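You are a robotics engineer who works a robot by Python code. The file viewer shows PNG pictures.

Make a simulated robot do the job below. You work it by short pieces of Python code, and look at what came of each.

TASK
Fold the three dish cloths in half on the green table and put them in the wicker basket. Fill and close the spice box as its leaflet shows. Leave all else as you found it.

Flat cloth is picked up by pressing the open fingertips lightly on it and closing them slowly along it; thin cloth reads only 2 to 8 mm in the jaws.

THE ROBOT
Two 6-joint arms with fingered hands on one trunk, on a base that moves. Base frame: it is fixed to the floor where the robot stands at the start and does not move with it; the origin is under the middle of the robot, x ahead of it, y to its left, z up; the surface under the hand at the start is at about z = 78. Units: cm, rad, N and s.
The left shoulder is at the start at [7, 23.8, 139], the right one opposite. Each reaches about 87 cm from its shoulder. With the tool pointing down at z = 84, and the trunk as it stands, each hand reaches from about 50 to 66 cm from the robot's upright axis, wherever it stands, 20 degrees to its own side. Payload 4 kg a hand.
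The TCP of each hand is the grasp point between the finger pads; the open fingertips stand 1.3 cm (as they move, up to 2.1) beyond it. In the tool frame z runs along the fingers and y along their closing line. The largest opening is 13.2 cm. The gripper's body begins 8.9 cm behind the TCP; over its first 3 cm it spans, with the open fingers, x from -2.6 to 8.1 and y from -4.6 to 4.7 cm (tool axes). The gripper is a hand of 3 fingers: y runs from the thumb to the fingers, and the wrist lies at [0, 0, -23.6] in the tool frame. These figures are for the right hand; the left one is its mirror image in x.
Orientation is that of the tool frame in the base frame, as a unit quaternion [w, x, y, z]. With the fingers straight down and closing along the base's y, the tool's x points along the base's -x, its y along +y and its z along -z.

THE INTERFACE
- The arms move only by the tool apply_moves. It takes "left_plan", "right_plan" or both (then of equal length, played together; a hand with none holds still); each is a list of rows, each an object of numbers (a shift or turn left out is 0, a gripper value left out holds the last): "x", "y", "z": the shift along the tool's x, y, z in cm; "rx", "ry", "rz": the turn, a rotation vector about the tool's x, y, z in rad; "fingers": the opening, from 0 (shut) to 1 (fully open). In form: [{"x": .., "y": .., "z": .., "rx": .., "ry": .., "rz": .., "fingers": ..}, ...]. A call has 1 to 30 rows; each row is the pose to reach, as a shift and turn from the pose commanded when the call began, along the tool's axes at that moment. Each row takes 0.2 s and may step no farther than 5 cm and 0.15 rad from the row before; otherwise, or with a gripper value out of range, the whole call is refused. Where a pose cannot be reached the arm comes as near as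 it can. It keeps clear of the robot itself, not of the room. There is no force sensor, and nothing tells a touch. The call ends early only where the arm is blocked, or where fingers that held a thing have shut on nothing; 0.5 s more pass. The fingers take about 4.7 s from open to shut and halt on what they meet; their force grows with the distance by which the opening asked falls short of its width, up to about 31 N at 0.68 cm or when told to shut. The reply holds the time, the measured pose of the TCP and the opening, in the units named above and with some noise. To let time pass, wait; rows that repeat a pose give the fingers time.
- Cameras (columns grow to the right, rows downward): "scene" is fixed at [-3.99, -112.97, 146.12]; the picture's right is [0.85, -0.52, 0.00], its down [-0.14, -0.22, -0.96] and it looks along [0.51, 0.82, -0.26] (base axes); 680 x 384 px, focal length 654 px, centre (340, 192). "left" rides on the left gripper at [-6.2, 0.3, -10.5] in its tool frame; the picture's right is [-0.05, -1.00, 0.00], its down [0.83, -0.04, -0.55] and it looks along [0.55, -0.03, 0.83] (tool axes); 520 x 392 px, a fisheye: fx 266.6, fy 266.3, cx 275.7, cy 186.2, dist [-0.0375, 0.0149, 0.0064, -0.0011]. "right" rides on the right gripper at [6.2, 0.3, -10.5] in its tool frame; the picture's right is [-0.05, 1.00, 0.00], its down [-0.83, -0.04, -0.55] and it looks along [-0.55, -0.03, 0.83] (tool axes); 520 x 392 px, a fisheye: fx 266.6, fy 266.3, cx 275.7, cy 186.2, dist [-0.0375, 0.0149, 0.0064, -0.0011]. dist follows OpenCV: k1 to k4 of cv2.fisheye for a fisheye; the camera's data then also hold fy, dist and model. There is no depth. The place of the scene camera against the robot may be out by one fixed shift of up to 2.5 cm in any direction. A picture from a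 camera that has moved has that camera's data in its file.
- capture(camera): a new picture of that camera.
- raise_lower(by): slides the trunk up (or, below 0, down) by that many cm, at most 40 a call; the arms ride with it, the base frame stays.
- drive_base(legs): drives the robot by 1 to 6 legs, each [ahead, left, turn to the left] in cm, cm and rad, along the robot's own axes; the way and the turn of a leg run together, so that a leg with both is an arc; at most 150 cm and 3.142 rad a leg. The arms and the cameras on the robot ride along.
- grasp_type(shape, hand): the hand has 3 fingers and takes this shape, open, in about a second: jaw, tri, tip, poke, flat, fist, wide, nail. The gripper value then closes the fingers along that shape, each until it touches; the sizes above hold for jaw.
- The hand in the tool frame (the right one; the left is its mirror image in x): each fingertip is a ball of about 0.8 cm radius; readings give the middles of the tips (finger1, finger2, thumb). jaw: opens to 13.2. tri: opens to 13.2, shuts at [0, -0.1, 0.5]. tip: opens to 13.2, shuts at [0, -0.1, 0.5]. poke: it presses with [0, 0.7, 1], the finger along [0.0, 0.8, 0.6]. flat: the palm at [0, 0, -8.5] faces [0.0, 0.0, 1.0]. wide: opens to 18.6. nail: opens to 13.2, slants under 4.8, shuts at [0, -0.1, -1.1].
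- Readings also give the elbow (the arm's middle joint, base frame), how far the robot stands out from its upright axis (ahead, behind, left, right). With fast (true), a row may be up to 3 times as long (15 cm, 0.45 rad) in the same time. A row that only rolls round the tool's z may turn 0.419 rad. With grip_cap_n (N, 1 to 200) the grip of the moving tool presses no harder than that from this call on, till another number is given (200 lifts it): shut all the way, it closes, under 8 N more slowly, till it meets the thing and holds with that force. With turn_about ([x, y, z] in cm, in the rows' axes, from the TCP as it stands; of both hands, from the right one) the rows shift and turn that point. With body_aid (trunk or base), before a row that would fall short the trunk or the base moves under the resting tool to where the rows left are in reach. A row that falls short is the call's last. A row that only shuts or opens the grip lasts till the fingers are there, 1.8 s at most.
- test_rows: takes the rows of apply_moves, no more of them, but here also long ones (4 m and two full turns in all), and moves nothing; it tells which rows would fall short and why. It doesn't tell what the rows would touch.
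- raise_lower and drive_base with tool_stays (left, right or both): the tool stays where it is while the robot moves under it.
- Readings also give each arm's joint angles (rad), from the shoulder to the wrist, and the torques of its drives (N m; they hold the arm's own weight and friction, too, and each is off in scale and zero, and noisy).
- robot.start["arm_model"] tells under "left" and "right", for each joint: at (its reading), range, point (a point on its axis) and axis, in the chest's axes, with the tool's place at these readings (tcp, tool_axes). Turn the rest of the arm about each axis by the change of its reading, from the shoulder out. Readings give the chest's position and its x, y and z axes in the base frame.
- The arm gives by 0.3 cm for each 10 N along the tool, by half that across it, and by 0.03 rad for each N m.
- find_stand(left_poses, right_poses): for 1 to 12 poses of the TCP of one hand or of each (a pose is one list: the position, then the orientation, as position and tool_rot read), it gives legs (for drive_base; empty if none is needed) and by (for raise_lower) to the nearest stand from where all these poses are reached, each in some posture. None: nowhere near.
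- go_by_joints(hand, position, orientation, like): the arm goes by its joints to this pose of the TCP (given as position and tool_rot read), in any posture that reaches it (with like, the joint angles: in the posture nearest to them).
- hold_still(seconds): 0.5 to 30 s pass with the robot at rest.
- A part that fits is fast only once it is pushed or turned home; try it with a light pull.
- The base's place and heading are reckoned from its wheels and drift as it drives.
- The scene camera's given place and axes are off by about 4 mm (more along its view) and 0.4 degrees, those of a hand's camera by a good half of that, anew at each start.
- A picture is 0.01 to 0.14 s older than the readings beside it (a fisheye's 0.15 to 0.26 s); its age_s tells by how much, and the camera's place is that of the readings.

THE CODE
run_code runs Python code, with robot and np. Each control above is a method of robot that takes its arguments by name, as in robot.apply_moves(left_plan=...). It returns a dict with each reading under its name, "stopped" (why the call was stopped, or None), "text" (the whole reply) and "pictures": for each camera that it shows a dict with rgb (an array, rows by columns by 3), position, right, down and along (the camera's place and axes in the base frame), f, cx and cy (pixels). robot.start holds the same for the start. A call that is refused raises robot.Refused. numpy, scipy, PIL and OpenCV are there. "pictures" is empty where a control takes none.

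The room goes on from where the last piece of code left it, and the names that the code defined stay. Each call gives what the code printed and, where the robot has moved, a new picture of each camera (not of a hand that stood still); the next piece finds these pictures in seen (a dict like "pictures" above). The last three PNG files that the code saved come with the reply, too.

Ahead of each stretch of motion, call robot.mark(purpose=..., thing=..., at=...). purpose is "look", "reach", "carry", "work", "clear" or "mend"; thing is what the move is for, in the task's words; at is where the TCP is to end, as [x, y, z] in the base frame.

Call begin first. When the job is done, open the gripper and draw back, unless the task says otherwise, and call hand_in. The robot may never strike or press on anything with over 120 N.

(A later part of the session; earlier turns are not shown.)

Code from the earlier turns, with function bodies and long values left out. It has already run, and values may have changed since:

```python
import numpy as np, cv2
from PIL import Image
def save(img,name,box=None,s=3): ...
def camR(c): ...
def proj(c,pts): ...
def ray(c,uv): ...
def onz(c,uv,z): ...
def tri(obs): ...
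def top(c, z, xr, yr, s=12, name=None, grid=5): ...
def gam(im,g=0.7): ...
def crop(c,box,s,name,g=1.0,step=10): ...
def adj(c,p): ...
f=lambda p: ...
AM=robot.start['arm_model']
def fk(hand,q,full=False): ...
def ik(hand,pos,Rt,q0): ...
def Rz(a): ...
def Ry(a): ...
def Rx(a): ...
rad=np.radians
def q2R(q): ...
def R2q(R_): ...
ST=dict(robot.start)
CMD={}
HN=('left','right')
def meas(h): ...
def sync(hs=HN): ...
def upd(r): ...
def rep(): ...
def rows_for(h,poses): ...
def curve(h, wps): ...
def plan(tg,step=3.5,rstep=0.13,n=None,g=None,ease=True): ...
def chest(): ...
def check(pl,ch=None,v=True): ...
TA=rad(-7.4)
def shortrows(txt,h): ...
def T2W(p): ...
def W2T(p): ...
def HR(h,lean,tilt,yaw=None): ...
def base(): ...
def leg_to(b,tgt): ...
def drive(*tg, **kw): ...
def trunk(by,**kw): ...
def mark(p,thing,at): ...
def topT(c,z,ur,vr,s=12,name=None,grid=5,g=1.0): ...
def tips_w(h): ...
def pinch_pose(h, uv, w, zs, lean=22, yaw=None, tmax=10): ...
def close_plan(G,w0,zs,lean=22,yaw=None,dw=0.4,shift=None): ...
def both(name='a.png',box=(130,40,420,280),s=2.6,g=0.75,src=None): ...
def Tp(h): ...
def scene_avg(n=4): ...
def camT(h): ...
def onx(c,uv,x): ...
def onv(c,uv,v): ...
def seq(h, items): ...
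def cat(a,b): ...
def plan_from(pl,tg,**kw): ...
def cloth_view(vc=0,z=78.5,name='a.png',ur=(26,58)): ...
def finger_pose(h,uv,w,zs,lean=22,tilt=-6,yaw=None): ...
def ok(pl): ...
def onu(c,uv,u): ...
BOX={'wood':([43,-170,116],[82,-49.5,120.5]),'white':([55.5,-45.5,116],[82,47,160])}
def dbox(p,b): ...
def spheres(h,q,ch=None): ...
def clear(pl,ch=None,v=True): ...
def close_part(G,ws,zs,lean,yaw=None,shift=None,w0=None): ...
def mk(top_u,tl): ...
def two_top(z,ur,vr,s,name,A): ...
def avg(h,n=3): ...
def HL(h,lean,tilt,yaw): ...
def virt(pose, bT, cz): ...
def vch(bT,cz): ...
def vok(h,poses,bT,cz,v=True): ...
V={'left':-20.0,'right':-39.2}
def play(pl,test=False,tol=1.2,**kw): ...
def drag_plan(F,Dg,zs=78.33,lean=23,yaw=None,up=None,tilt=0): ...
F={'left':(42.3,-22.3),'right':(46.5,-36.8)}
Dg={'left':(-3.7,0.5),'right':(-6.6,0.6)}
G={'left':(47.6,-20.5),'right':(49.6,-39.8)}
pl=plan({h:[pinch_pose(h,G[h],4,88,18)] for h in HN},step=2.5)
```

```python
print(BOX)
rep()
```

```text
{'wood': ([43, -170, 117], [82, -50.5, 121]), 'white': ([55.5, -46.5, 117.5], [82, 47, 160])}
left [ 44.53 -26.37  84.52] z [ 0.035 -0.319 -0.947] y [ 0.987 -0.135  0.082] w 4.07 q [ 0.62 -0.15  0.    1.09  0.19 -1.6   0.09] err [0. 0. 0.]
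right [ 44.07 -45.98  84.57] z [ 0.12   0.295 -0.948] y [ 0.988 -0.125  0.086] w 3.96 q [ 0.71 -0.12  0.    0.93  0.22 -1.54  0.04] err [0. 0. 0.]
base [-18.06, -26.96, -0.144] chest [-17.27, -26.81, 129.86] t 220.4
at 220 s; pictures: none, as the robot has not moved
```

```python
A={h:avg(h) for h in HN}
S=scene_avg()
save(S['rgb'],'s.png',s=2)
Image.fromarray(np.hstack([np.array(Image.fromarray(gam(A[h]['rgb'],0.8)).resize((936,706),Image.BICUBIC)) for h in HN])).save('a.png')
a=topT(A['left'],78.8,(30,58),(-34,-12),28,None,5,0.8); b=topT(A['right'],78.8,(30,58),(-48,-26),28,None,5,0.8)
Image.fromarray(np.hstack([a,b])).save('b.png')
for h in HN: print(h,W2T(tips_w(h)).round(2))
```

```text
left [[ 50.34 -21.72  84.59]
 [ 50.43 -19.39  83.9 ]
 [ 44.68 -20.51  83.95]]
right [[ 52.37 -38.56  84.73]
 [ 52.45 -40.98  83.95]
 [ 46.71 -39.73  83.94]]
at 220 s; pictures: s.png, a.png, b.png
```

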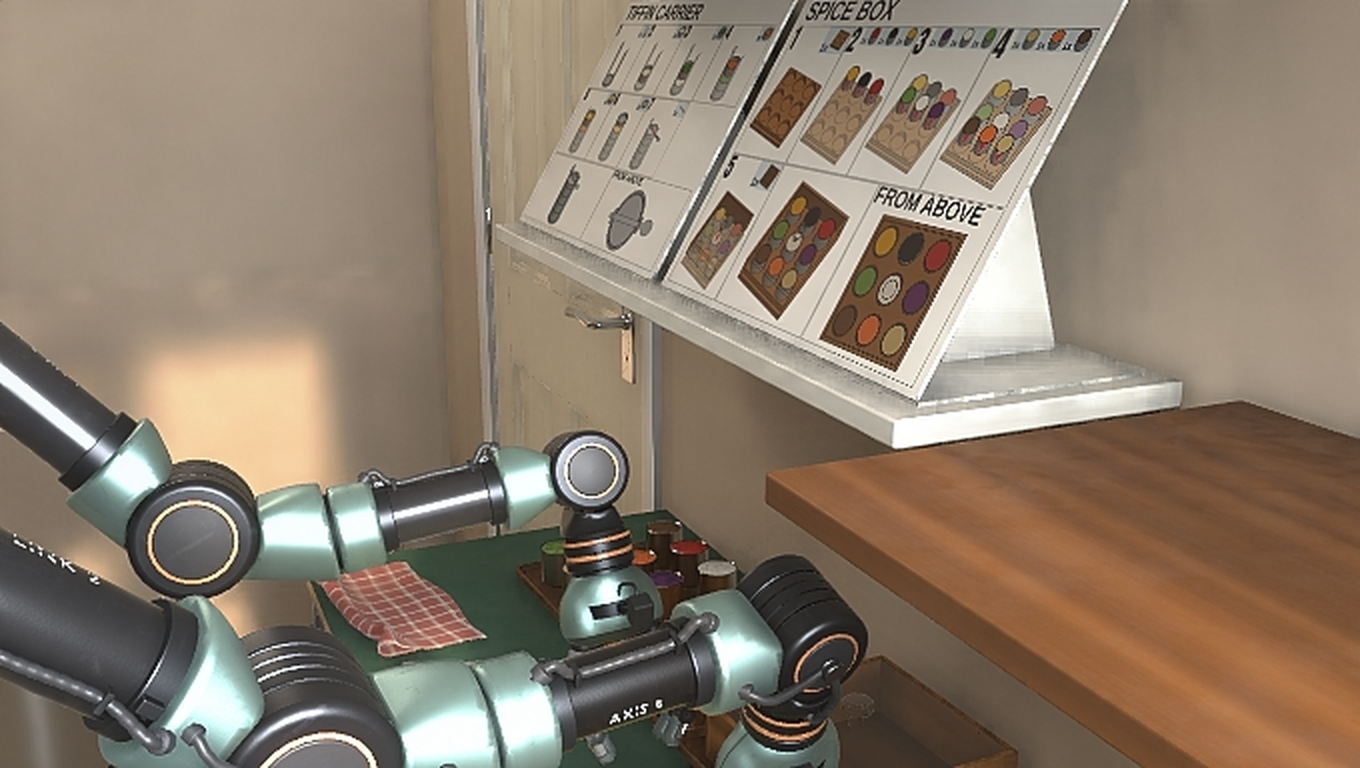

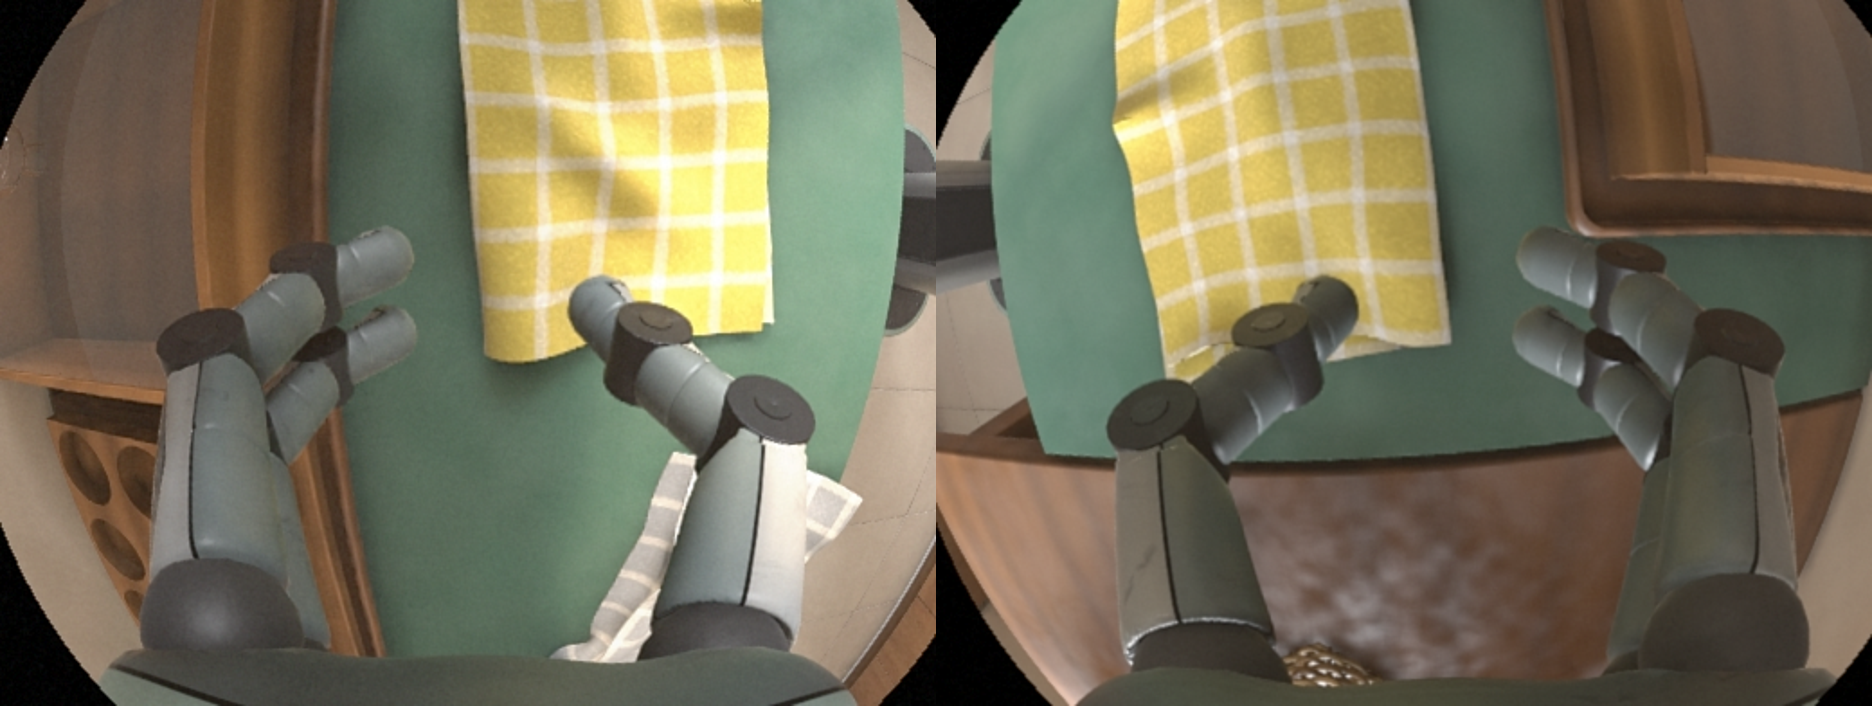

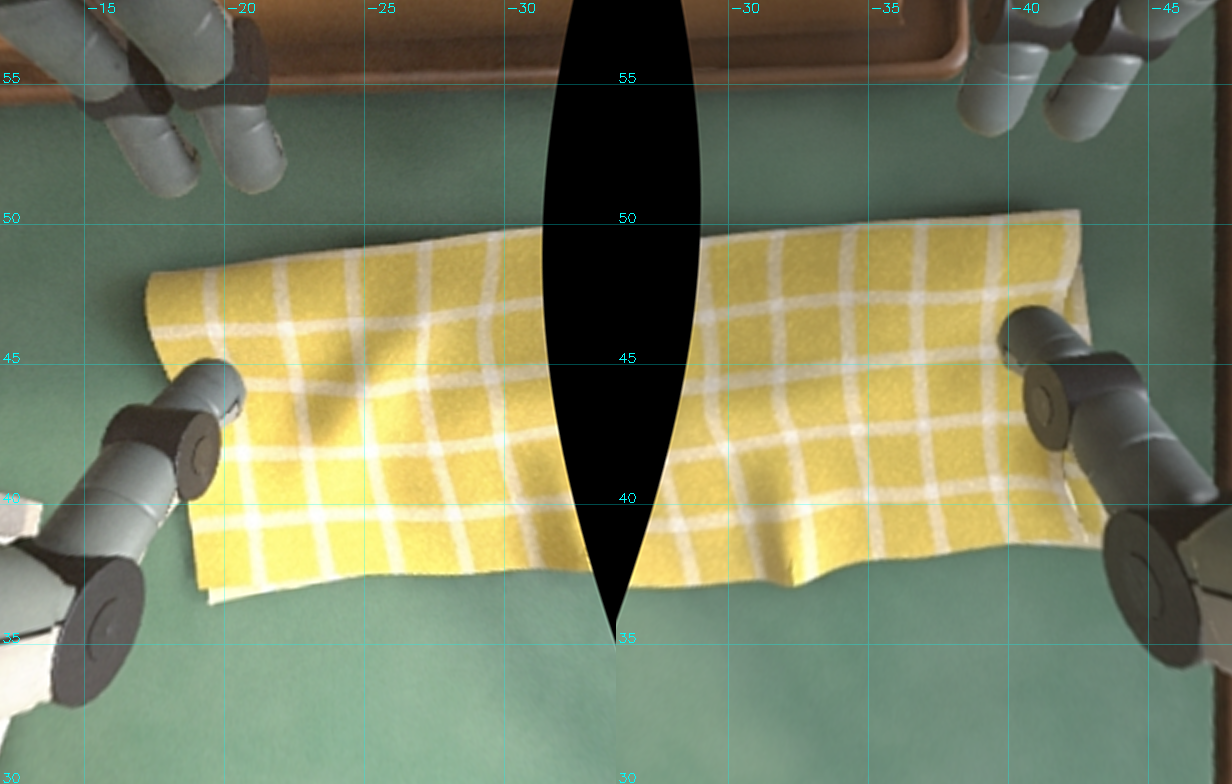

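```python
G={'left':(47.45,-20.4),'right':(49.25,-39.6)}
zs=78.08; yaw=TA+rad(4)
pl=plan({h:[pinch_pose(h,G[h],4.0,zs+2,18,yaw),pinch_pose(h,G[h],4.0,zs,18,yaw)] for h in HN},step=2.0)
cp=close_plan(G,4.0,zs,18,yaw,dw=0.4,shift=(-1,0))
full=cat(pl,cp)
print(len(full['left']),ok(full)); clear(full)
mark('reach','yellow dish cloth',pl['right'][-1][0])
r=play(full)
rep()
for h in HN: print(h,np.round(ST[h+'_fingertips'],2).tolist(),W2T(tips_w(h)).round(2).tolist())
```

```text
14 True
left 14 worst [0.005 0.   ] min [ 0.45 -0.16  0.    0.94  0.14 -1.54  0.1 ] max [ 0.61 -0.14  0.    1.19  0.19 -1.43  0.14]
right 14 worst [0.003 0.   ] min [ 0.57 -0.12  0.    0.66  0.22 -1.49 -0.07] max [ 0.77 -0.11  0.    1.01  0.24 -1.36 -0.  ]
{('left', 'white'): 11.2, ('right', 'wood'): 7.2, ('right', 'white'): 9.6}
left [ 42.54 -25.98  79.82] z [ 0.146 -0.318 -0.937] y [ 0.984 -0.052  0.171] w 0.25 q [ 0.44 -0.17  0.    1.21  0.14 -1.44  0.11] err [-0.01 -0.02  0.01]
right [ 41.81 -45.5   79.72] z [ 0.185  0.299 -0.936] y [ 0.983 -0.063  0.174] w 0.87 q [ 0.56 -0.12  0.    1.03  0.22 -1.42 -0.07] err [-0.04  0.01 -0.09]
base [-18.06, -26.96, -0.144] chest [-17.3, -26.8, 129.86] t 223.6
left [[-1.17, -0.12, 0.11], [1.21, 0.86, 0.39], [-0.03, -0.35, 0.08]] [[45.46, -21.44, 80.05], [46.43, -19.18, 79.23], [45.2, -20.36, 79.69]]
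right [[1.19, 0.76, 0.35], [-1.25, 1.11, 0.34], [-0.02, -0.69, 0.05]] [[47.98, -38.45, 79.89], [48.61, -40.74, 79.21], [46.65, -39.78, 79.55]]
at 224 s; pictures: scene, right, left
```

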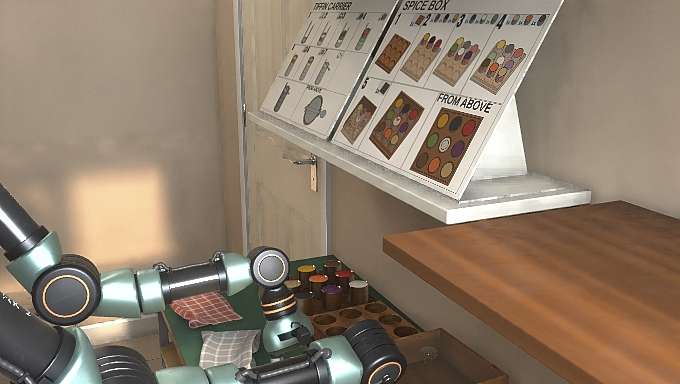

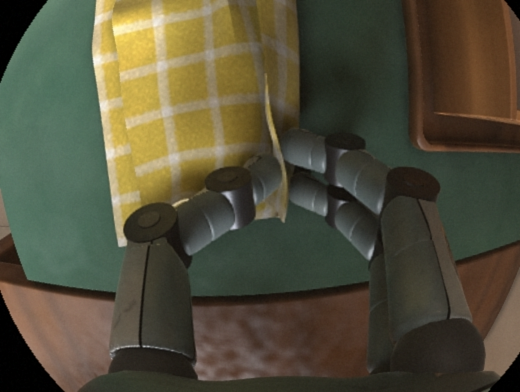

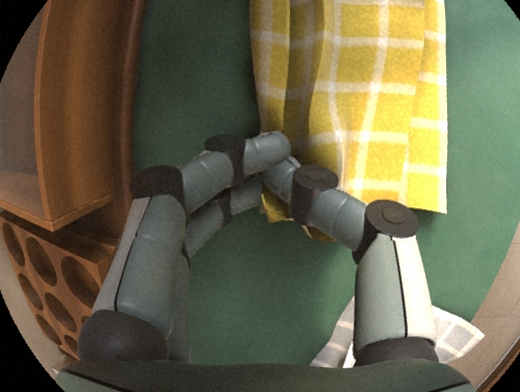

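```python
A={h:avg(h) for h in HN}
both('a.png',box=(80,0,460,280),s=2.4,g=0.7,src=A)
a=topT(A['left'],78.8,(30,58),(-34,-12),28,None,5,0.8); b=topT(A['right'],78.8,(30,58),(-48,-26),28,None,5,0.8)
Image.fromarray(np.hstack([a,b])).save('b.png')
```

```text
at 224 s; pictures: a.png, b.png
```

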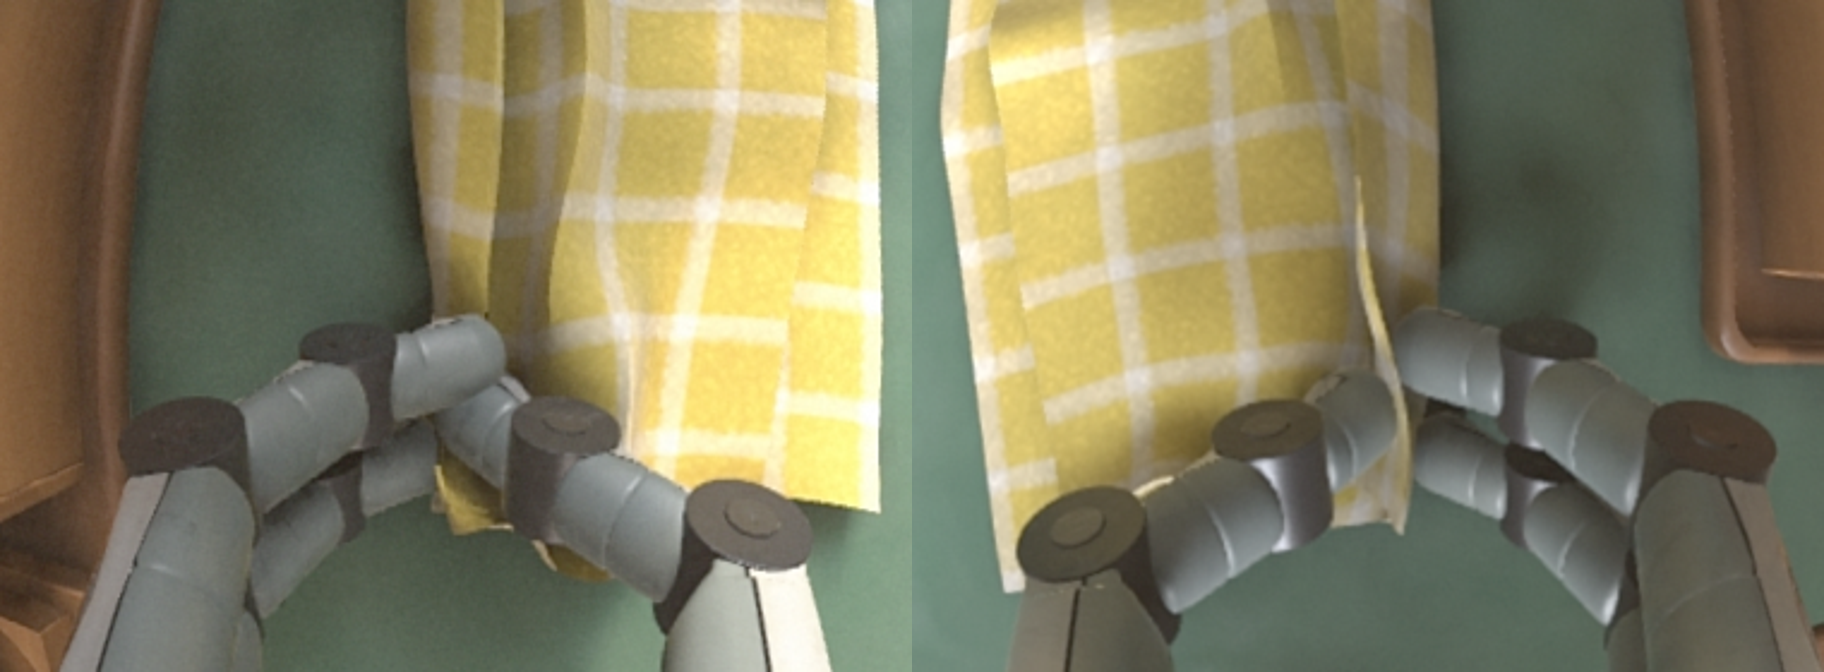

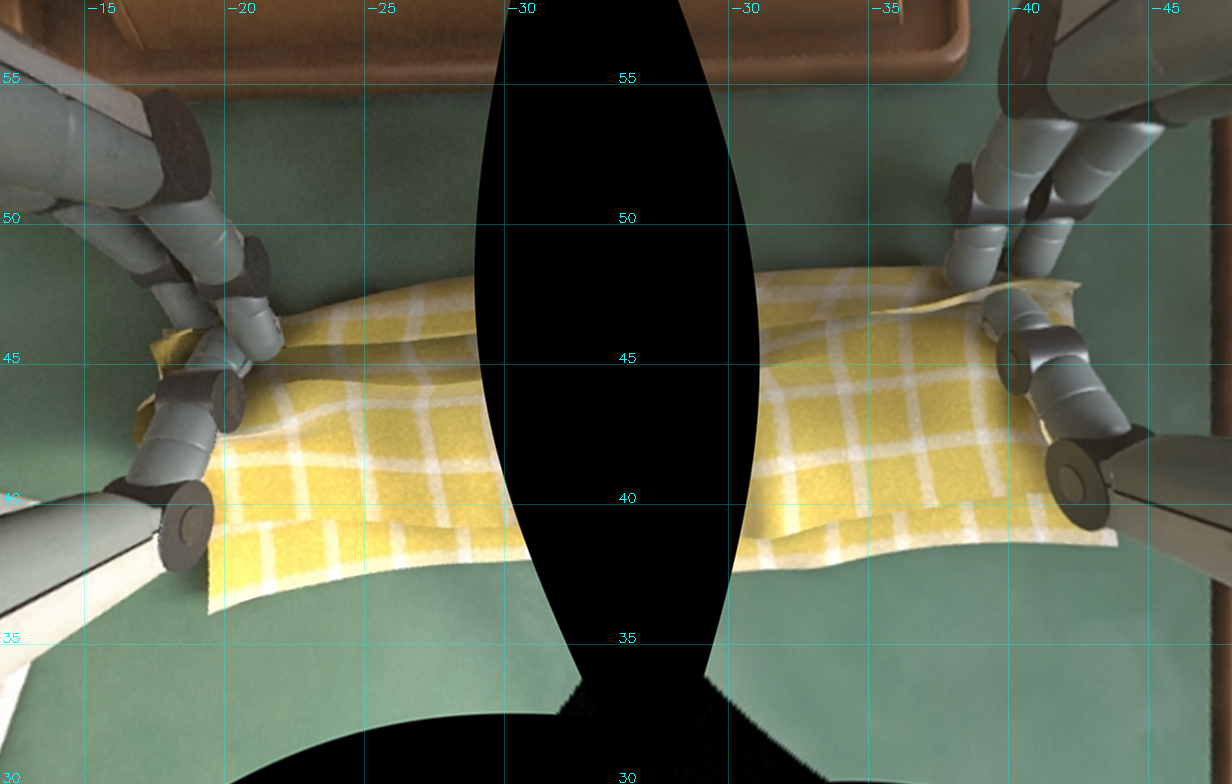

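```python
tg={h:[(CMD[h][0]+T2W([-1.0,0,5.0]),HR(h,19,12,TA+rad(2.5)))] for h in HN}
pl=plan(tg,step=1.6,g=0.0)
print(len(pl['left']),ok(pl))
mark('carry','yellow dish cloth',tg['right'][0][0])
r=play(pl)
for h in HN: print(h,ST[h+'_grip_width'],np.round(ST[h+'_fingertips'],2).tolist())
A={h:avg(h) for h in HN}
both('a.png',box=(80,0,460,300),s=2.4,g=0.7,src=A)
```

```text
4 True
left 0.07 [[-1.16, -0.09, 0.09], [1.21, 0.86, 0.39], [-0.01, -0.32, 0.15]]
right 0.87 [[1.18, 0.89, 0.41], [-1.23, 0.98, 0.42], [-0.02, -0.69, 0.05]]
at 225 s; pictures: scene, right, left, a.png
```

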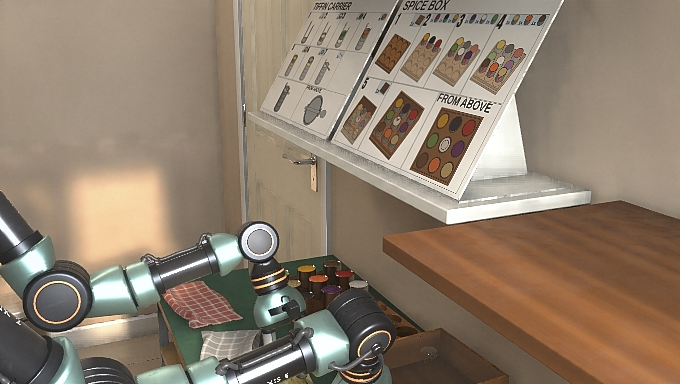

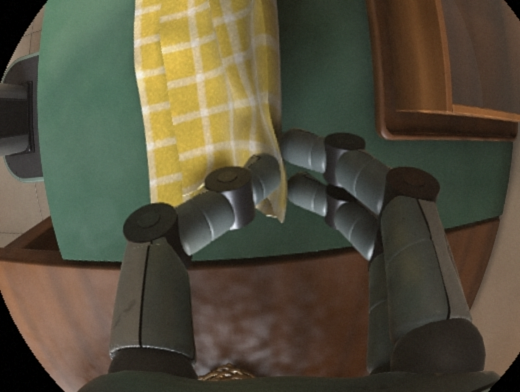

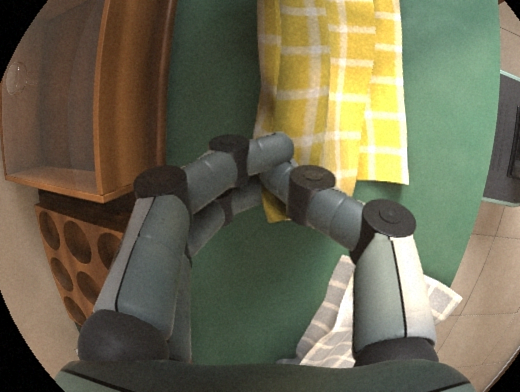

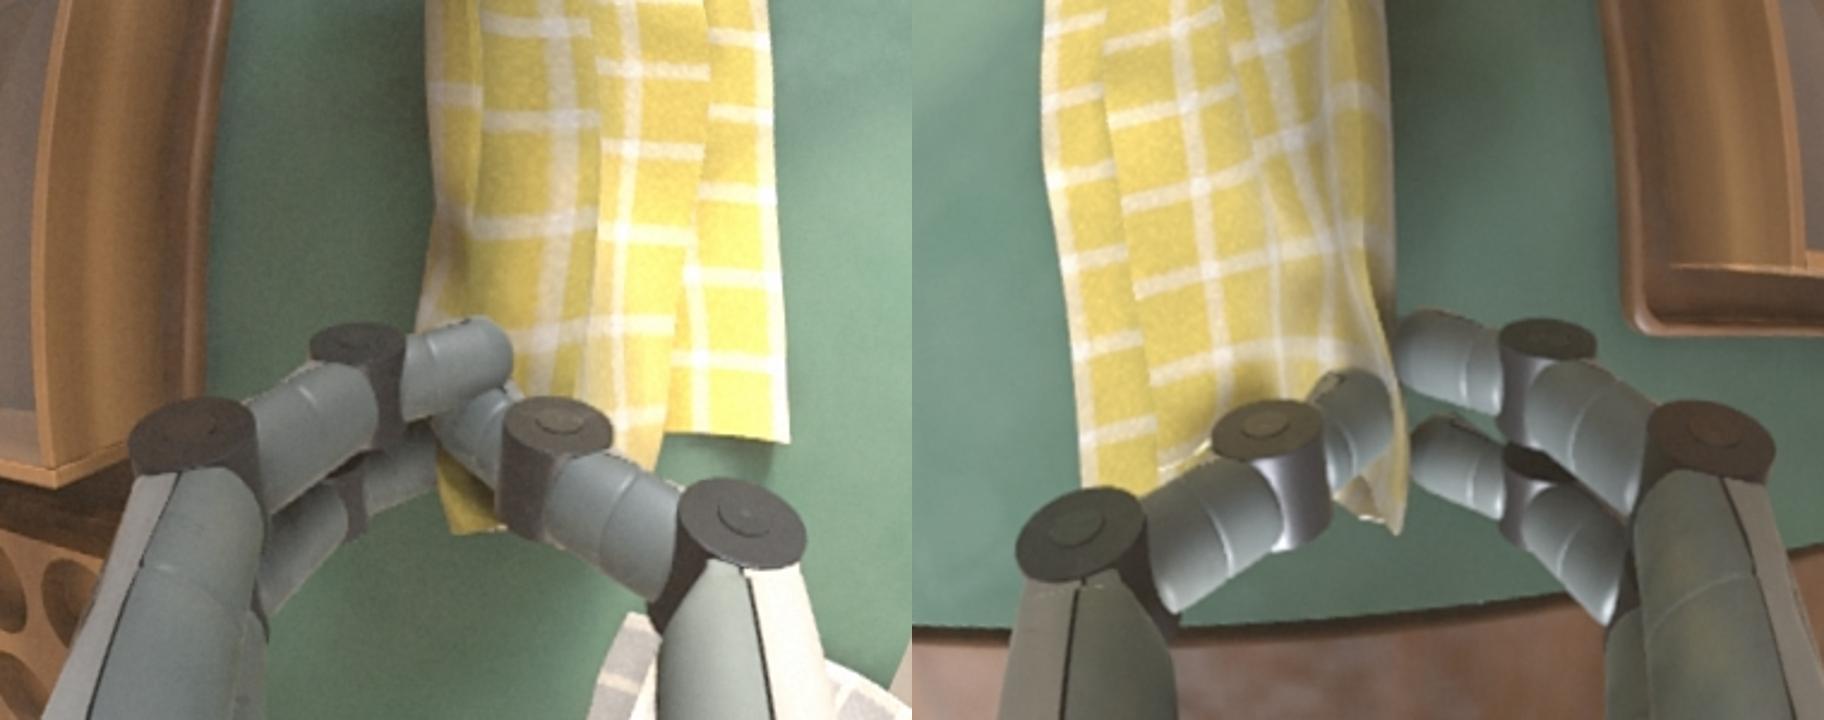

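```python
def RB_(x,y,z,b=None):
    b=base() if b is None else b
    return np.array([b[0],b[1],0])+Rz(b[2])@np.array([x,y,z],float)
def relpose(h,x,y,z,lean,tilt,b=None,dyaw=0):
    b=base() if b is None else b
    return RB_(x,y,z,b),HR(h,lean,tilt,b[2]+rad(dyaw))
SG={'left':1,'right':-1}
def bW(bT): return np.r_[T2W([bT[0],bT[1],0])[:2],TA+rad(bT[2])]
hw=9.6
# try carry poses at the present stand
for x,z,tilt,lean in [(52,103.5,45,26),(52,103.5,55,24),(54,103.5,55,22),(54,103.5,45,22),(52,100,40,26)]:
    tg={h:[(CMD[h][0]+T2W([-2,0,6]),HR(h,21,18,TA+rad(1.5))),relpose(h,x,SG[h]*hw,z,lean,tilt)] for h in HN}
    pl=plan(tg,step=3.0,g=0.0)
    print(x,z,tilt,lean,len(pl['left']),ok(pl)); clear(pl)
```

```text
1 left hand would fall short: row 1, 2, 3, 4, 5, 6, 7, 8, 9 (row 1: the arm would meet the robot's body; short by 0.4 cm and 0.0 rad; no clear posture reaches the last pose from here; it does with the base -7.1 cm ahead and -7.1 to the left; it does with the tool turned by [-0.209, -0.14, -0.07] rad about the base axes; with body_aid the robot looks for a place from which the rows are in reach)
left
1 right hand would fall short: row 6, 7, 8, 9 (row 6: the arm would meet the robot's body; short by 1.7 cm and 0.052 rad; the last pose is in reach with the trunk moved by 15.0 cm; with body_aid the robot looks for a place from which the rows are in reach)
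right fingertips at the last pose, as now bent (base frame): [[32.7, -42.8, 104.2], [33.2, -45.0, 103.5], [31.6, -43.8, 102.9]]
52 103.5 45 26 9 False
left 9 worst [0.001 0.   ] min [ 0.06 -0.31  0.    1.49  0.14 -1.69 -0.2 ] max [ 0.38 -0.18  0.    2.28  0.22 -1.6   0.08]
right 9 worst [0.001 0.   ] min [ 0.06 -0.26  0.    1.36  0.22 -1.69 -0.16] max [ 0.47 -0.13  0.    2.29  0.25 -1.6   0.  ]
{('right', 'wood'): 3.5}
1 left hand would fall short: row 1, 2, 3, 4, 5, 6, 7, 8, 9 (row 1: the arm would meet the robot's body; short by 0.5 cm and 0.017 rad; the last pose is in reach with the trunk moved by -70.0 cm; with body_aid the robot looks for a place from which the rows are in reach)
left fingertips at the last pose, as now bent (base frame): [[34.2, -26.0, 103.6], [36.0, -24.2, 103.6], [34.7, -25.0, 103.2]]
1 right hand would fall short: row 5, 6, 7, 8, 9 (row 5: the arm would meet the robot's body; short by 1.9 cm and 0.087 rad; the last pose is in reach with the trunk moved by -70.0 cm; with body_aid the robot looks for a place from which the rows are in reach)
right fingertips at the last pose, as now bent (base frame): [[32.6, -42.7, 104.3], [33.1, -45.0, 103.8], [31.7, -43.8, 102.8]]
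52 103.5 55 24 9 False
left 9 worst [0.002 0.   ] min [-0.09 -0.4   0.    1.49  0.12 -1.68 -0.39] max [ 0.37 -0.19  0.    2.33  0.2  -1.39  0.08]
right 9 worst [0.002 0.   ] min [-0.08 -0.35  0.    1.36  0.21 -1.68 -0.35] max [ 0.47 -0.13  0.    2.33  0.24 -1.39 -0.  ]
{('right', 'wood'): 3.6}
1 left hand would fall short: row 1, 2, 3, 4, 5, 6, 7, 8, 9 (row 1: the arm would meet the robot's body; short by 0.5 cm and 0.017 rad; the last pose is in reach with the trunk moved by -70.0 cm; with body_aid the robot looks for a place from which the rows are in reach)
left fingertips at the last pose, as now bent (base frame): [[36.2, -26.3, 103.6], [38.0, -24.4, 103.7], [36.7, -25.2, 103.2]]
1 right hand would fall short: row 5, 6, 7, 8, 9 (row 5: the arm would meet the robot's body; short by 2.4 cm and 0.105 rad; the last pose is in reach with the trunk moved by -70.0 cm; with body_aid the robot looks for a place from which the rows are in reach)
right fingertips at the last pose, as now bent (base frame): [[34.6, -43.0, 104.2], [35.1, -45.3, 103.8], [33.6, -44.1, 102.8]]
54 103.5 55 22 9 False
left 9 worst [0.382 0.013] min [-0.03 -0.4   0.    1.5   0.09 -1.68 -0.38] max [ 0.37 -0.19  0.    2.27  0.15 -1.37  0.08]
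right 9 worst [0.002 0.   ] min [-0.03 -0.37  0.    1.37  0.16 -1.68 -0.34] max [ 0.47 -0.13  0.    2.28  0.24 -1.37 -0.  ]
{('right', 'wood'): 3.6}
1 left hand would fall short: row 1, 2, 3, 4, 5, 6, 7, 8, 9 (row 1: the arm would meet the robot's body; short by 0.4 cm and 0.0 rad; no clear posture reaches the last pose from here; it does with the base -7.1 cm ahead and -7.1 to the left; it does with the tool turned by [-0.209, -0.14, -0.087] rad about the base axes; with body_aid the robot looks for a place from which the rows are in reach)
lef
1 right hand would fall short: row 5, 6, 7, 8, 9 (row 5: the arm would meet the robot's body; short by 1.1 cm and 0.035 rad; no clear posture reaches the last pose from here; it does with the base 7.1 cm ahead and 7.1 to the left; it does with the tool turned by [0.105, 0.157, 0.175] rad about the base axes; with body_aid the robot looks for a place from which the rows are in reach)
right fingertips
54 103.5 45 22 9 False
left 9 worst [0.001 0.   ] min [ 0.1  -0.38  0.    1.49  0.08 -1.68 -0.24] max [ 0.37 -0.18  0.    2.23  0.15 -1.6   0.08]
right 9 worst [0.001 0.   ] min [ 0.11 -0.34  0.    1.35  0.11 -1.68 -0.21] max [ 0.47 -0.13  0.    2.24  0.24 -1.6  -0.  ]
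{('right', 'wood'): 3.5}
1 left hand would fall short: row 2, 3, 4, 5, 6, 7, 8 (row 2: the arm would meet the robot's body; short by 2.4 cm and 0.035 rad; the last pose is in reach with the trunk moved by 15.0 cm; with body_aid the robot looks for a place from which the rows are in reach)
left fingertips at the last pose, as now bent (base frame): [[34.3, -26.0, 100.2], [36.1, -24.2, 99.8], [34.6, -25.0, 99.7]]
1 right hand would fall short: row 6, 7, 8 (row 6: the arm would meet the robot's body; short by 0.8 cm and 0.035 rad; the last pose is in reach with the trunk moved by 10.0 cm; with body_aid the robot looks for a place from which the rows are in reach)
right fingertips at the last pose, as now bent (base frame): [[32.7, -42.8, 100.7], [33.2, -45.0, 99.9], [31.5, -43.8, 99.4]]
52 100 40 26 8 False
left 8 worst [0.001 0.   ] min [ 0.05 -0.27  0.    1.49  0.14 -1.68 -0.16] max [ 0.38 -0.18  0.    2.2   0.24 -1.6   0.08]
right 8 worst [0.001 0.   ] min [ 0.05 -0.22  0.    1.35  0.23 -1.68 -0.12] max [ 0.47 -0.13  0.    2.21  0.27 -1.6   0.  ]
{('right', 'wood'): 3.5}
at 225 s; pictures: scene
```

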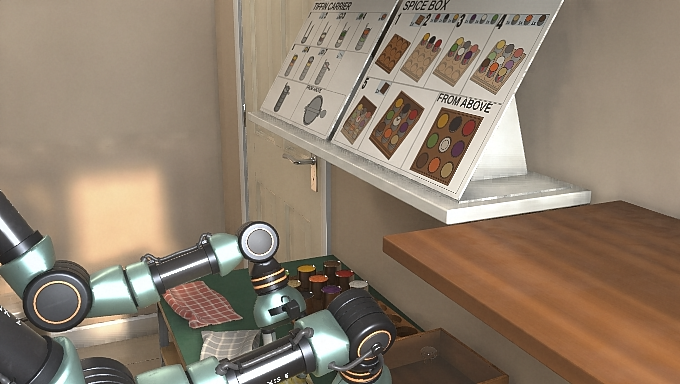

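```python
c_,C_=chest()
def qpose(h,q):
    p,R_=fk(h,q); return c_+C_@p,C_@R_
def reach1(h,pose):
    r=robot.test_rows(**{h+'_plan':rows_for(h,[(pose[0],pose[1],None)])})
    return 'every row' in r['text'] or 'would fall short' not in r['text']
for pitch in (0.0,0.15,0.3,0.45,0.55,0.65,0.8,0.95):
    out=[]
    for el in (0.6,1.0,1.5,2.0):
        lo=None
        for roll in np.arange(-0.1,-0.5,-0.02):
            q=np.array([pitch,roll,0,el,0.15,-1.3,0.0])
            if reach1('left',qpose('left',q)): lo=roll
            else: break
        out.append(None if lo is None else round(lo,2))
    print(pitch,out)
print(AM['left']['point'],AM['left']['range'])
```

```text
0.0 [None, None, None, None]
0.15 [None, np.float64(-0.1), np.float64(-0.12), None]
0.3 [None, np.float64(-0.14), np.float64(-0.16), None]
0.45 [np.float64(-0.14), np.float64(-0.18), np.float64(-0.2), None]
0.55 [np.float64(-0.18), np.float64(-0.22), np.float64(-0.22), None]
0.65 [np.float64(-0.22), np.float64(-0.24), np.float64(-0.24), None]
0.8 [np.float64(-0.26), np.float64(-0.28), np.float64(-0.24), None]
0.95 [np.float64(-0.28), np.float64(-0.28), np.float64(-0.2), None]
[[6.75, 16.76, 0.06], [6.75, 23.74, 0.06], [7.53, 23.74, -9.52], [12.32, 23.75, -31.65], [22.82, 23.75, -30.89], [42.89, 23.75, -23.32], [42.91, 23.75, -28.82]] [[-1.15192, 2.96706], [-0.40143, 2.56563], [0.0, 0.0], [0.03491, 2.51327], [-2.86234, 2.86234], [-2.00713, 2.00713], [-3.00197, 3.00197]]
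at 225 s; pictures: scene
```

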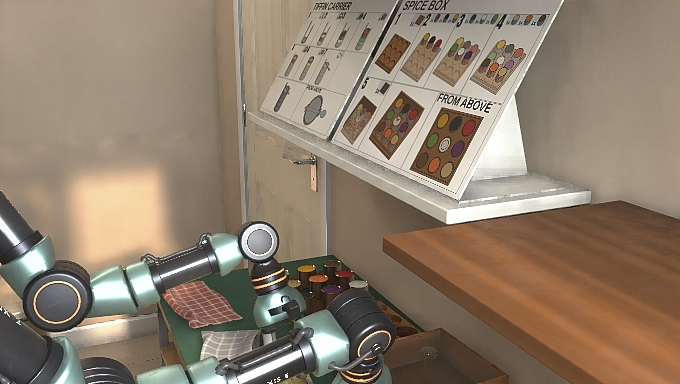

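```python
def rollmin(p): return np.interp(p,[-0.3,0,0.15,0.3,0.45,0.55,0.65,0.8],[0.02,-0.05,-0.10,-0.145,-0.185,-0.215,-0.235,-0.245])
def relq(h,x,y,z,lean,tilt,cz,dyaw=0,q0=None):
    q0=np.array([0.5,-0.15,0,1.3,0.15,-1.4,0]) if q0 is None else q0
    return ik(h,np.array([x-0.78,y,z-cz]),HR(h,lean,tilt,rad(dyaw)),q0)
def autolean(x,y,z,tilt,cz,m=0.02):
    for lean in np.arange(0,45,1.0):
        q,e1,e2=relq('left',x,y,z,lean,tilt,cz)
        if e1<0.1 and e2<0.01 and q[1]>=rollmin(q[0])+m: return lean,q
    return None,q
for cz in (129.9,135,140):
    print('cz',cz)
    for x,z,tilt in [(58,90,18),(54,96,25),(52,96,25),(52,103,35),(52,103,50),(58,103,55),(64,103,60),(70,100,55),(73,92,35),(70,86,25),(66,83,15),(63,81.3,10)]:
        l,q=autolean(x,9.6,z,tilt,cz)
        print('  ',x,z,tilt,l,q.round(2))
```

```text
cz 129.9
   58 90 18 24.0 [ 0.34 -0.14  0.    1.62  0.28 -1.65  0.03]
   54 96 25 30.0 [ 0.22 -0.1   0.    1.94  0.43 -1.72  0.05]
   52 96 25 32.0 [ 0.16 -0.08  0.    2.    0.49 -1.72  0.06]
   52 103 35 33.0 [ 0.18 -0.08  0.    2.18  0.51 -1.74  0.06]
   52 103 50 36.0 [ 0.01 -0.02  0.    2.23  0.63 -1.42 -0.13]
   58 103 55 33.0 [ 0.12 -0.07  0.    2.07  0.55 -1.3  -0.22]
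   64 103 60 30.0 [ 0.23 -0.09  0.    1.88  0.51 -1.15 -0.3 ]
   70 100 55 23.0 [ 0.39 -0.15  0.    1.62  0.31 -1.1  -0.23]
   73 92 35 11.0 [ 0.63 -0.21  0.    1.17 -0.01 -1.19  0.01]
   70 86 25 9.0 [ 0.64 -0.21  0.    1.03 -0.05 -1.23  0.06]
   66 83 15 8.0 [ 0.63 -0.21  0.    0.99 -0.06 -1.36  0.09]
   63 81.3 10 10.0 [ 0.59 -0.2   0.    1.02 -0.01 -1.43  0.08]
cz 135
   58 90 18 24.0 [ 0.31 -0.12  0.    1.51  0.3  -1.51 -0.02]
   54 96 25 31.0 [ 0.16 -0.07  0.    1.84  0.47 -1.57 -0.02]
   52 96 25 33.0 [ 0.1  -0.05  0.    1.9   0.53 -1.58 -0.02]
   52 103 35 34.0 [ 0.08 -0.05  0.    2.1   0.55 -1.58 -0.02]
   52 103 50 37.0 [-0.07  0.    0.    2.13  0.68 -1.27 -0.23]
   58 103 55 34.0 [ 0.05 -0.04  0.    1.97  0.63 -1.16 -0.32]
   64 103 60 30.0 [ 0.17 -0.08  0.    1.79  0.56 -1.02 -0.39]
   70 100 55 23.0 [ 0.34 -0.13  0.    1.52  0.36 -0.96 -0.29]
   73 92 35 9.0 [ 0.62 -0.21  0.    1.03 -0.06 -1.04  0.03]
   70 86 25 6.0 [ 0.66 -0.21  0.    0.84 -0.12 -1.06  0.1 ]
   66 83 15 5.0 [ 0.67 -0.21  0.    0.77 -0.12 -1.18  0.13]
   63 81.3 10 6.0 [ 0.63 -0.21  0.    0.8  -0.09 -1.25  0.12]
cz 140
   58 90 18 23.0 [ 0.29 -0.12  0.    1.38  0.29 -1.37 -0.06]
   54 96 25 31.0 [ 0.12 -0.07  0.    1.73  0.48 -1.44 -0.09]
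   52 96 25 33.0 [ 0.06 -0.05  0.    1.79  0.54 -1.44 -0.1 ]
   52 103 35 35.0 [ 0.02 -0.03  0.    1.99  0.59 -1.44 -0.11]
   52 103 50 37.0 [-0.12  0.    0.    2.02  0.73 -1.14 -0.35]
   58 103 55 35.0 [ 0.01 -0.02  0.    1.84  0.71 -1.04 -0.43]
   64 103 60 30.0 [ 0.14 -0.07  0.    1.67  0.63 -0.9  -0.49]
   70 100 55 23.0 [ 0.32 -0.12  0.    1.39  0.42 -0.83 -0.37]
   73 92 35 6.0 [ 0.64 -0.21  0.    0.83 -0.14 -0.87  0.1 ]
   70 86 25 2.0 [ 0.77 -0.22  0.    0.47 -0.23 -0.83  0.23]
   66 83 15 2.0 [ 0.89 -0.21  0.    0.19 -0.18 -0.84  0.25]
   63 81.3 10 1.0 [ 0.87 -0.22  0.    0.19 -0.19 -0.9   0.26]
at 225 s; pictures: none, as the robot has not moved
```

```python
def clr_rel(x,z,lean,tilt,bT,cz,hw=9.6,dy=0):
    out={}
    for h in HN:
        q,e1,e2=relq(h,x,SG[h]*hw+dy,z,lean,tilt,cz)
        P,r=spheres(h,q,vch(bT,cz))
        out[h]=[round(float((dbox(P,b)-r).min()),1) for b in BOX.values()]
    return out
cz=129.9
b0=np.array([-14.44,-29.06,-0.85]); b1=np.array([-3,-24.5,-53.8])
for t in np.linspace(0,1,6): print(round(t,1),clr_rel(52,95.5,33,35,b0+(b1-b0)*t,cz))
for x,z,tilt in [(52,95.5,35),(52,100,55),(54,102.5,68),(58,103,70),(64,103,70),(69,101.5,66),(72,98,55),(73,92,35),(70,86,25),(66,83,15),(63,81.3,10)]:
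    l,q=autolean(x,9.6,z,tilt,cz)
    print(x,z,tilt,l,q.round(2),clr_rel(x,z,l,tilt,b1,cz))
```

```text
0.0 {'left': [32.9, 23.1], 'right': [13.5, 23.5]}
0.2 {'left': [25.3, 19.2], 'right': [14.2, 25.8]}
0.4 {'left': [18.6, 15.3], 'right': [16.6, 28.7]}
0.6 {'left': [13.6, 12.6], 'right': [19.3, 33.1]}
0.8 {'left': [9.9, 11.5], 'right': [23.0, 38.4]}
1.0 {'left': [5.3, 11.8], 'right': [27.7, 44.1]}
52 95.5 35 35.0 [ 0.05 -0.03  0.    2.05  0.59 -1.51 -0.06] {'left': [5.2, 11.4], 'right': [28.0, 44.6]}
52 100 55 37.0 [-0.09  0.    0.    2.18  0.7  -1.22 -0.27] {'left': [8.2, 13.5], 'right': [29.8, 45.4]}
54 102.5 68 37.0 [-0.11  0.    0.    2.15  0.78 -1.02 -0.48] {'left': [7.6, 14.4], 'right': [29.5, 45.3]}
58 103 70 36.0 [-0.   -0.01  0.    2.04  0.77 -0.99 -0.51] {'left': [6.1, 12.9], 'right': [27.2, 44.3]}
64 103 70 31.0 [ 0.15 -0.08  0.    1.87  0.64 -0.95 -0.48] {'left': [3.0, 11.3], 'right': [23.0, 42.7]}
69 101.5 66 27.0 [ 0.29 -0.11  0.    1.68  0.51 -0.93 -0.41] {'left': [1.8, 10.6], 'right': [19.7, 42.1]}
72 98 55 21.0 [ 0.42 -0.15  0.    1.5   0.28 -1.01 -0.23] {'left': [1.4, 11.7], 'right': [17.2, 41.8]}
73 92 35 11.0 [ 0.63 -0.21  0.    1.17 -0.01 -1.19  0.01] {'left': [1.6, 16.0], 'right': [16.3, 42.0]}
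70 86 25 9.0 [ 0.64 -0.21  0.    1.03 -0.05 -1.23  0.06] {'left': [5.5, 17.8], 'right': [17.5, 42.4]}
66 83 15 8.0 [ 0.63 -0.21  0.    0.99 -0.06 -1.36  0.09] {'left': [7.1, 18.6], 'right': [18.1, 42.3]}
63 81.3 10 10.0 [ 0.59 -0.2   0.    1.02 -0.01 -1.43  0.08] {'left': [8.3, 18.9], 'right': [19.8, 43.3]}
at 225 s; pictures: none, as the robot has not moved
```

```python
tg={h:[(CMD[h][0]+T2W([-1.0,0,3.5]),HR(h,24,15,TA+rad(1.5))),relpose(h,56.5,SG[h]*hw,92.5,29,24),relpose(h,52.5,SG[h]*hw,96,34.5,36)] for h in HN}
pl=plan(tg,step=3.0,g=0.0)
good=ok(pl); print(len(pl['left']),good); cl=clear(pl)
if good and cl>2:
    mark('carry','yellow dish cloth',relpose('right',52.5,-hw,96,34.5,36,bW(b1))[0])
    r=play(pl)
    for h in HN: print(h,ST[h+'_grip_width'],np.round(ST[h+'_fingertips'],2).tolist())
    if not r.get('early'):
        r=drive(tuple(b1)); print(r['text'][:300])
    rep()
```

```text
7 True
left 7 worst [0.001 0.   ] min [ 0.07 -0.17  0.    1.48  0.19 -1.64 -0.07] max [ 0.38 -0.06  0.    2.05  0.56 -1.51  0.08]
right 7 worst [0.001 0.   ] min [ 0.06 -0.12  0.    1.34  0.27 -1.63 -0.06] max [ 0.48 -0.02  0.    2.05  0.58 -1.5   0.01]
{('right', 'wood'): 4.0}
left 0.0 [[-1.16, -0.28, 0.1], [1.2, 0.84, 0.57], [0.03, -0.23, 0.08]]
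right 0.46 [[1.21, 0.83, 0.39], [-1.17, 1.12, 0.51], [0.04, -0.63, 0.18]]
base T [ -2.42 -23.78] -52.3
time_s: 229.6
left_position: [29.06, -63.6, 95.95]
left_tool_rot: [0.358, 0.901, 0.149, -0.196]
left_grip_width: 0.0
left_shape: jaw
left_fingertips: [[-1.16, -0.28, 0.1], [1.2, 0.84, 0.57], [0.03, -0.23, 0.08]]
left_joint angles: [0.061, -0.058, 0.0, 2.053, 0.559, -1.515, -0.072]
left_joint torques
left [ 29.06 -63.6   95.95] z [-0.246 -0.703 -0.667] y [ 0.409 -0.699  0.586] w 0.0 q [ 0.06 -0.06  0.    2.05  0.56 -1.52 -0.07] err [0. 0. 0.]
right [ 12.5  -73.26  95.91] z [ 0.733 -0.133 -0.667] y [ 0.405 -0.703  0.585] w 0.46 q [ 0.06 -0.02  0.    2.06  0.58 -1.5  -0.05] err [0. 0. 0.]
base [-5.46, -23.27, -1.042] chest [-5.1, -23.53, 129.86] t 229.6
at 230 s; pictures: scene, right, left
```

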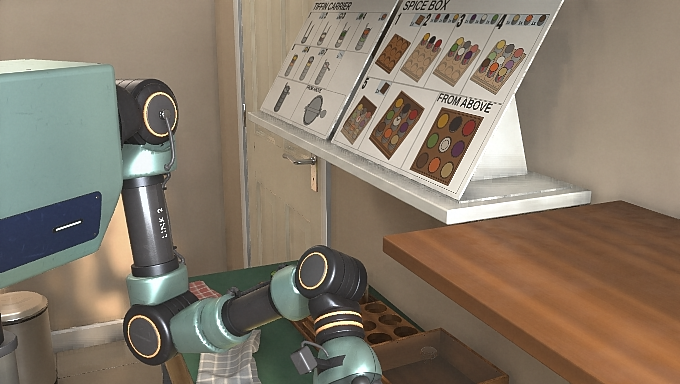

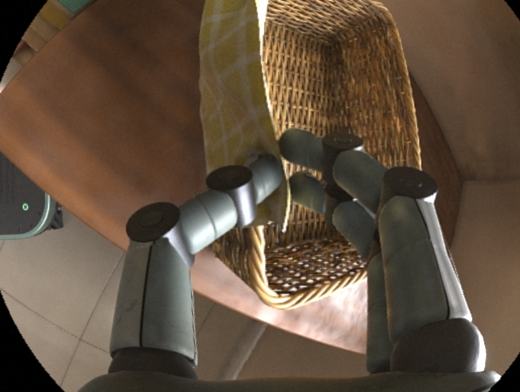

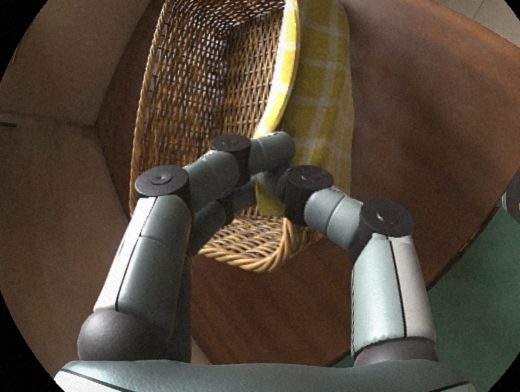

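```python
def toR(c,b=None):
    b=base() if b is None else b; M=Rz(-b[2]); d=dict(c)
    d['position']=M@(np.array(c['position'])-[b[0],b[1],0])
    for k in('right','down','along'): d[k]=M@np.array(c[k])
    return d
def topR(c,z,xr,yr,s=16,g=0.7,grid=5):
    d=toR(c); d['rgb']=gam(c['rgb'],g); return top(d,z,xr,yr,s,None,grid)
A={h:avg(h) for h in HN}; AB1=A
Image.fromarray(np.hstack([topR(A[h],90.3,(46,86),(-24,24),18) for h in HN])).save('b.png')
both('a.png',box=(100,0,460,330),s=2.5,g=0.7,src=A)
```

```text
at 231 s; pictures: b.png, a.png
```

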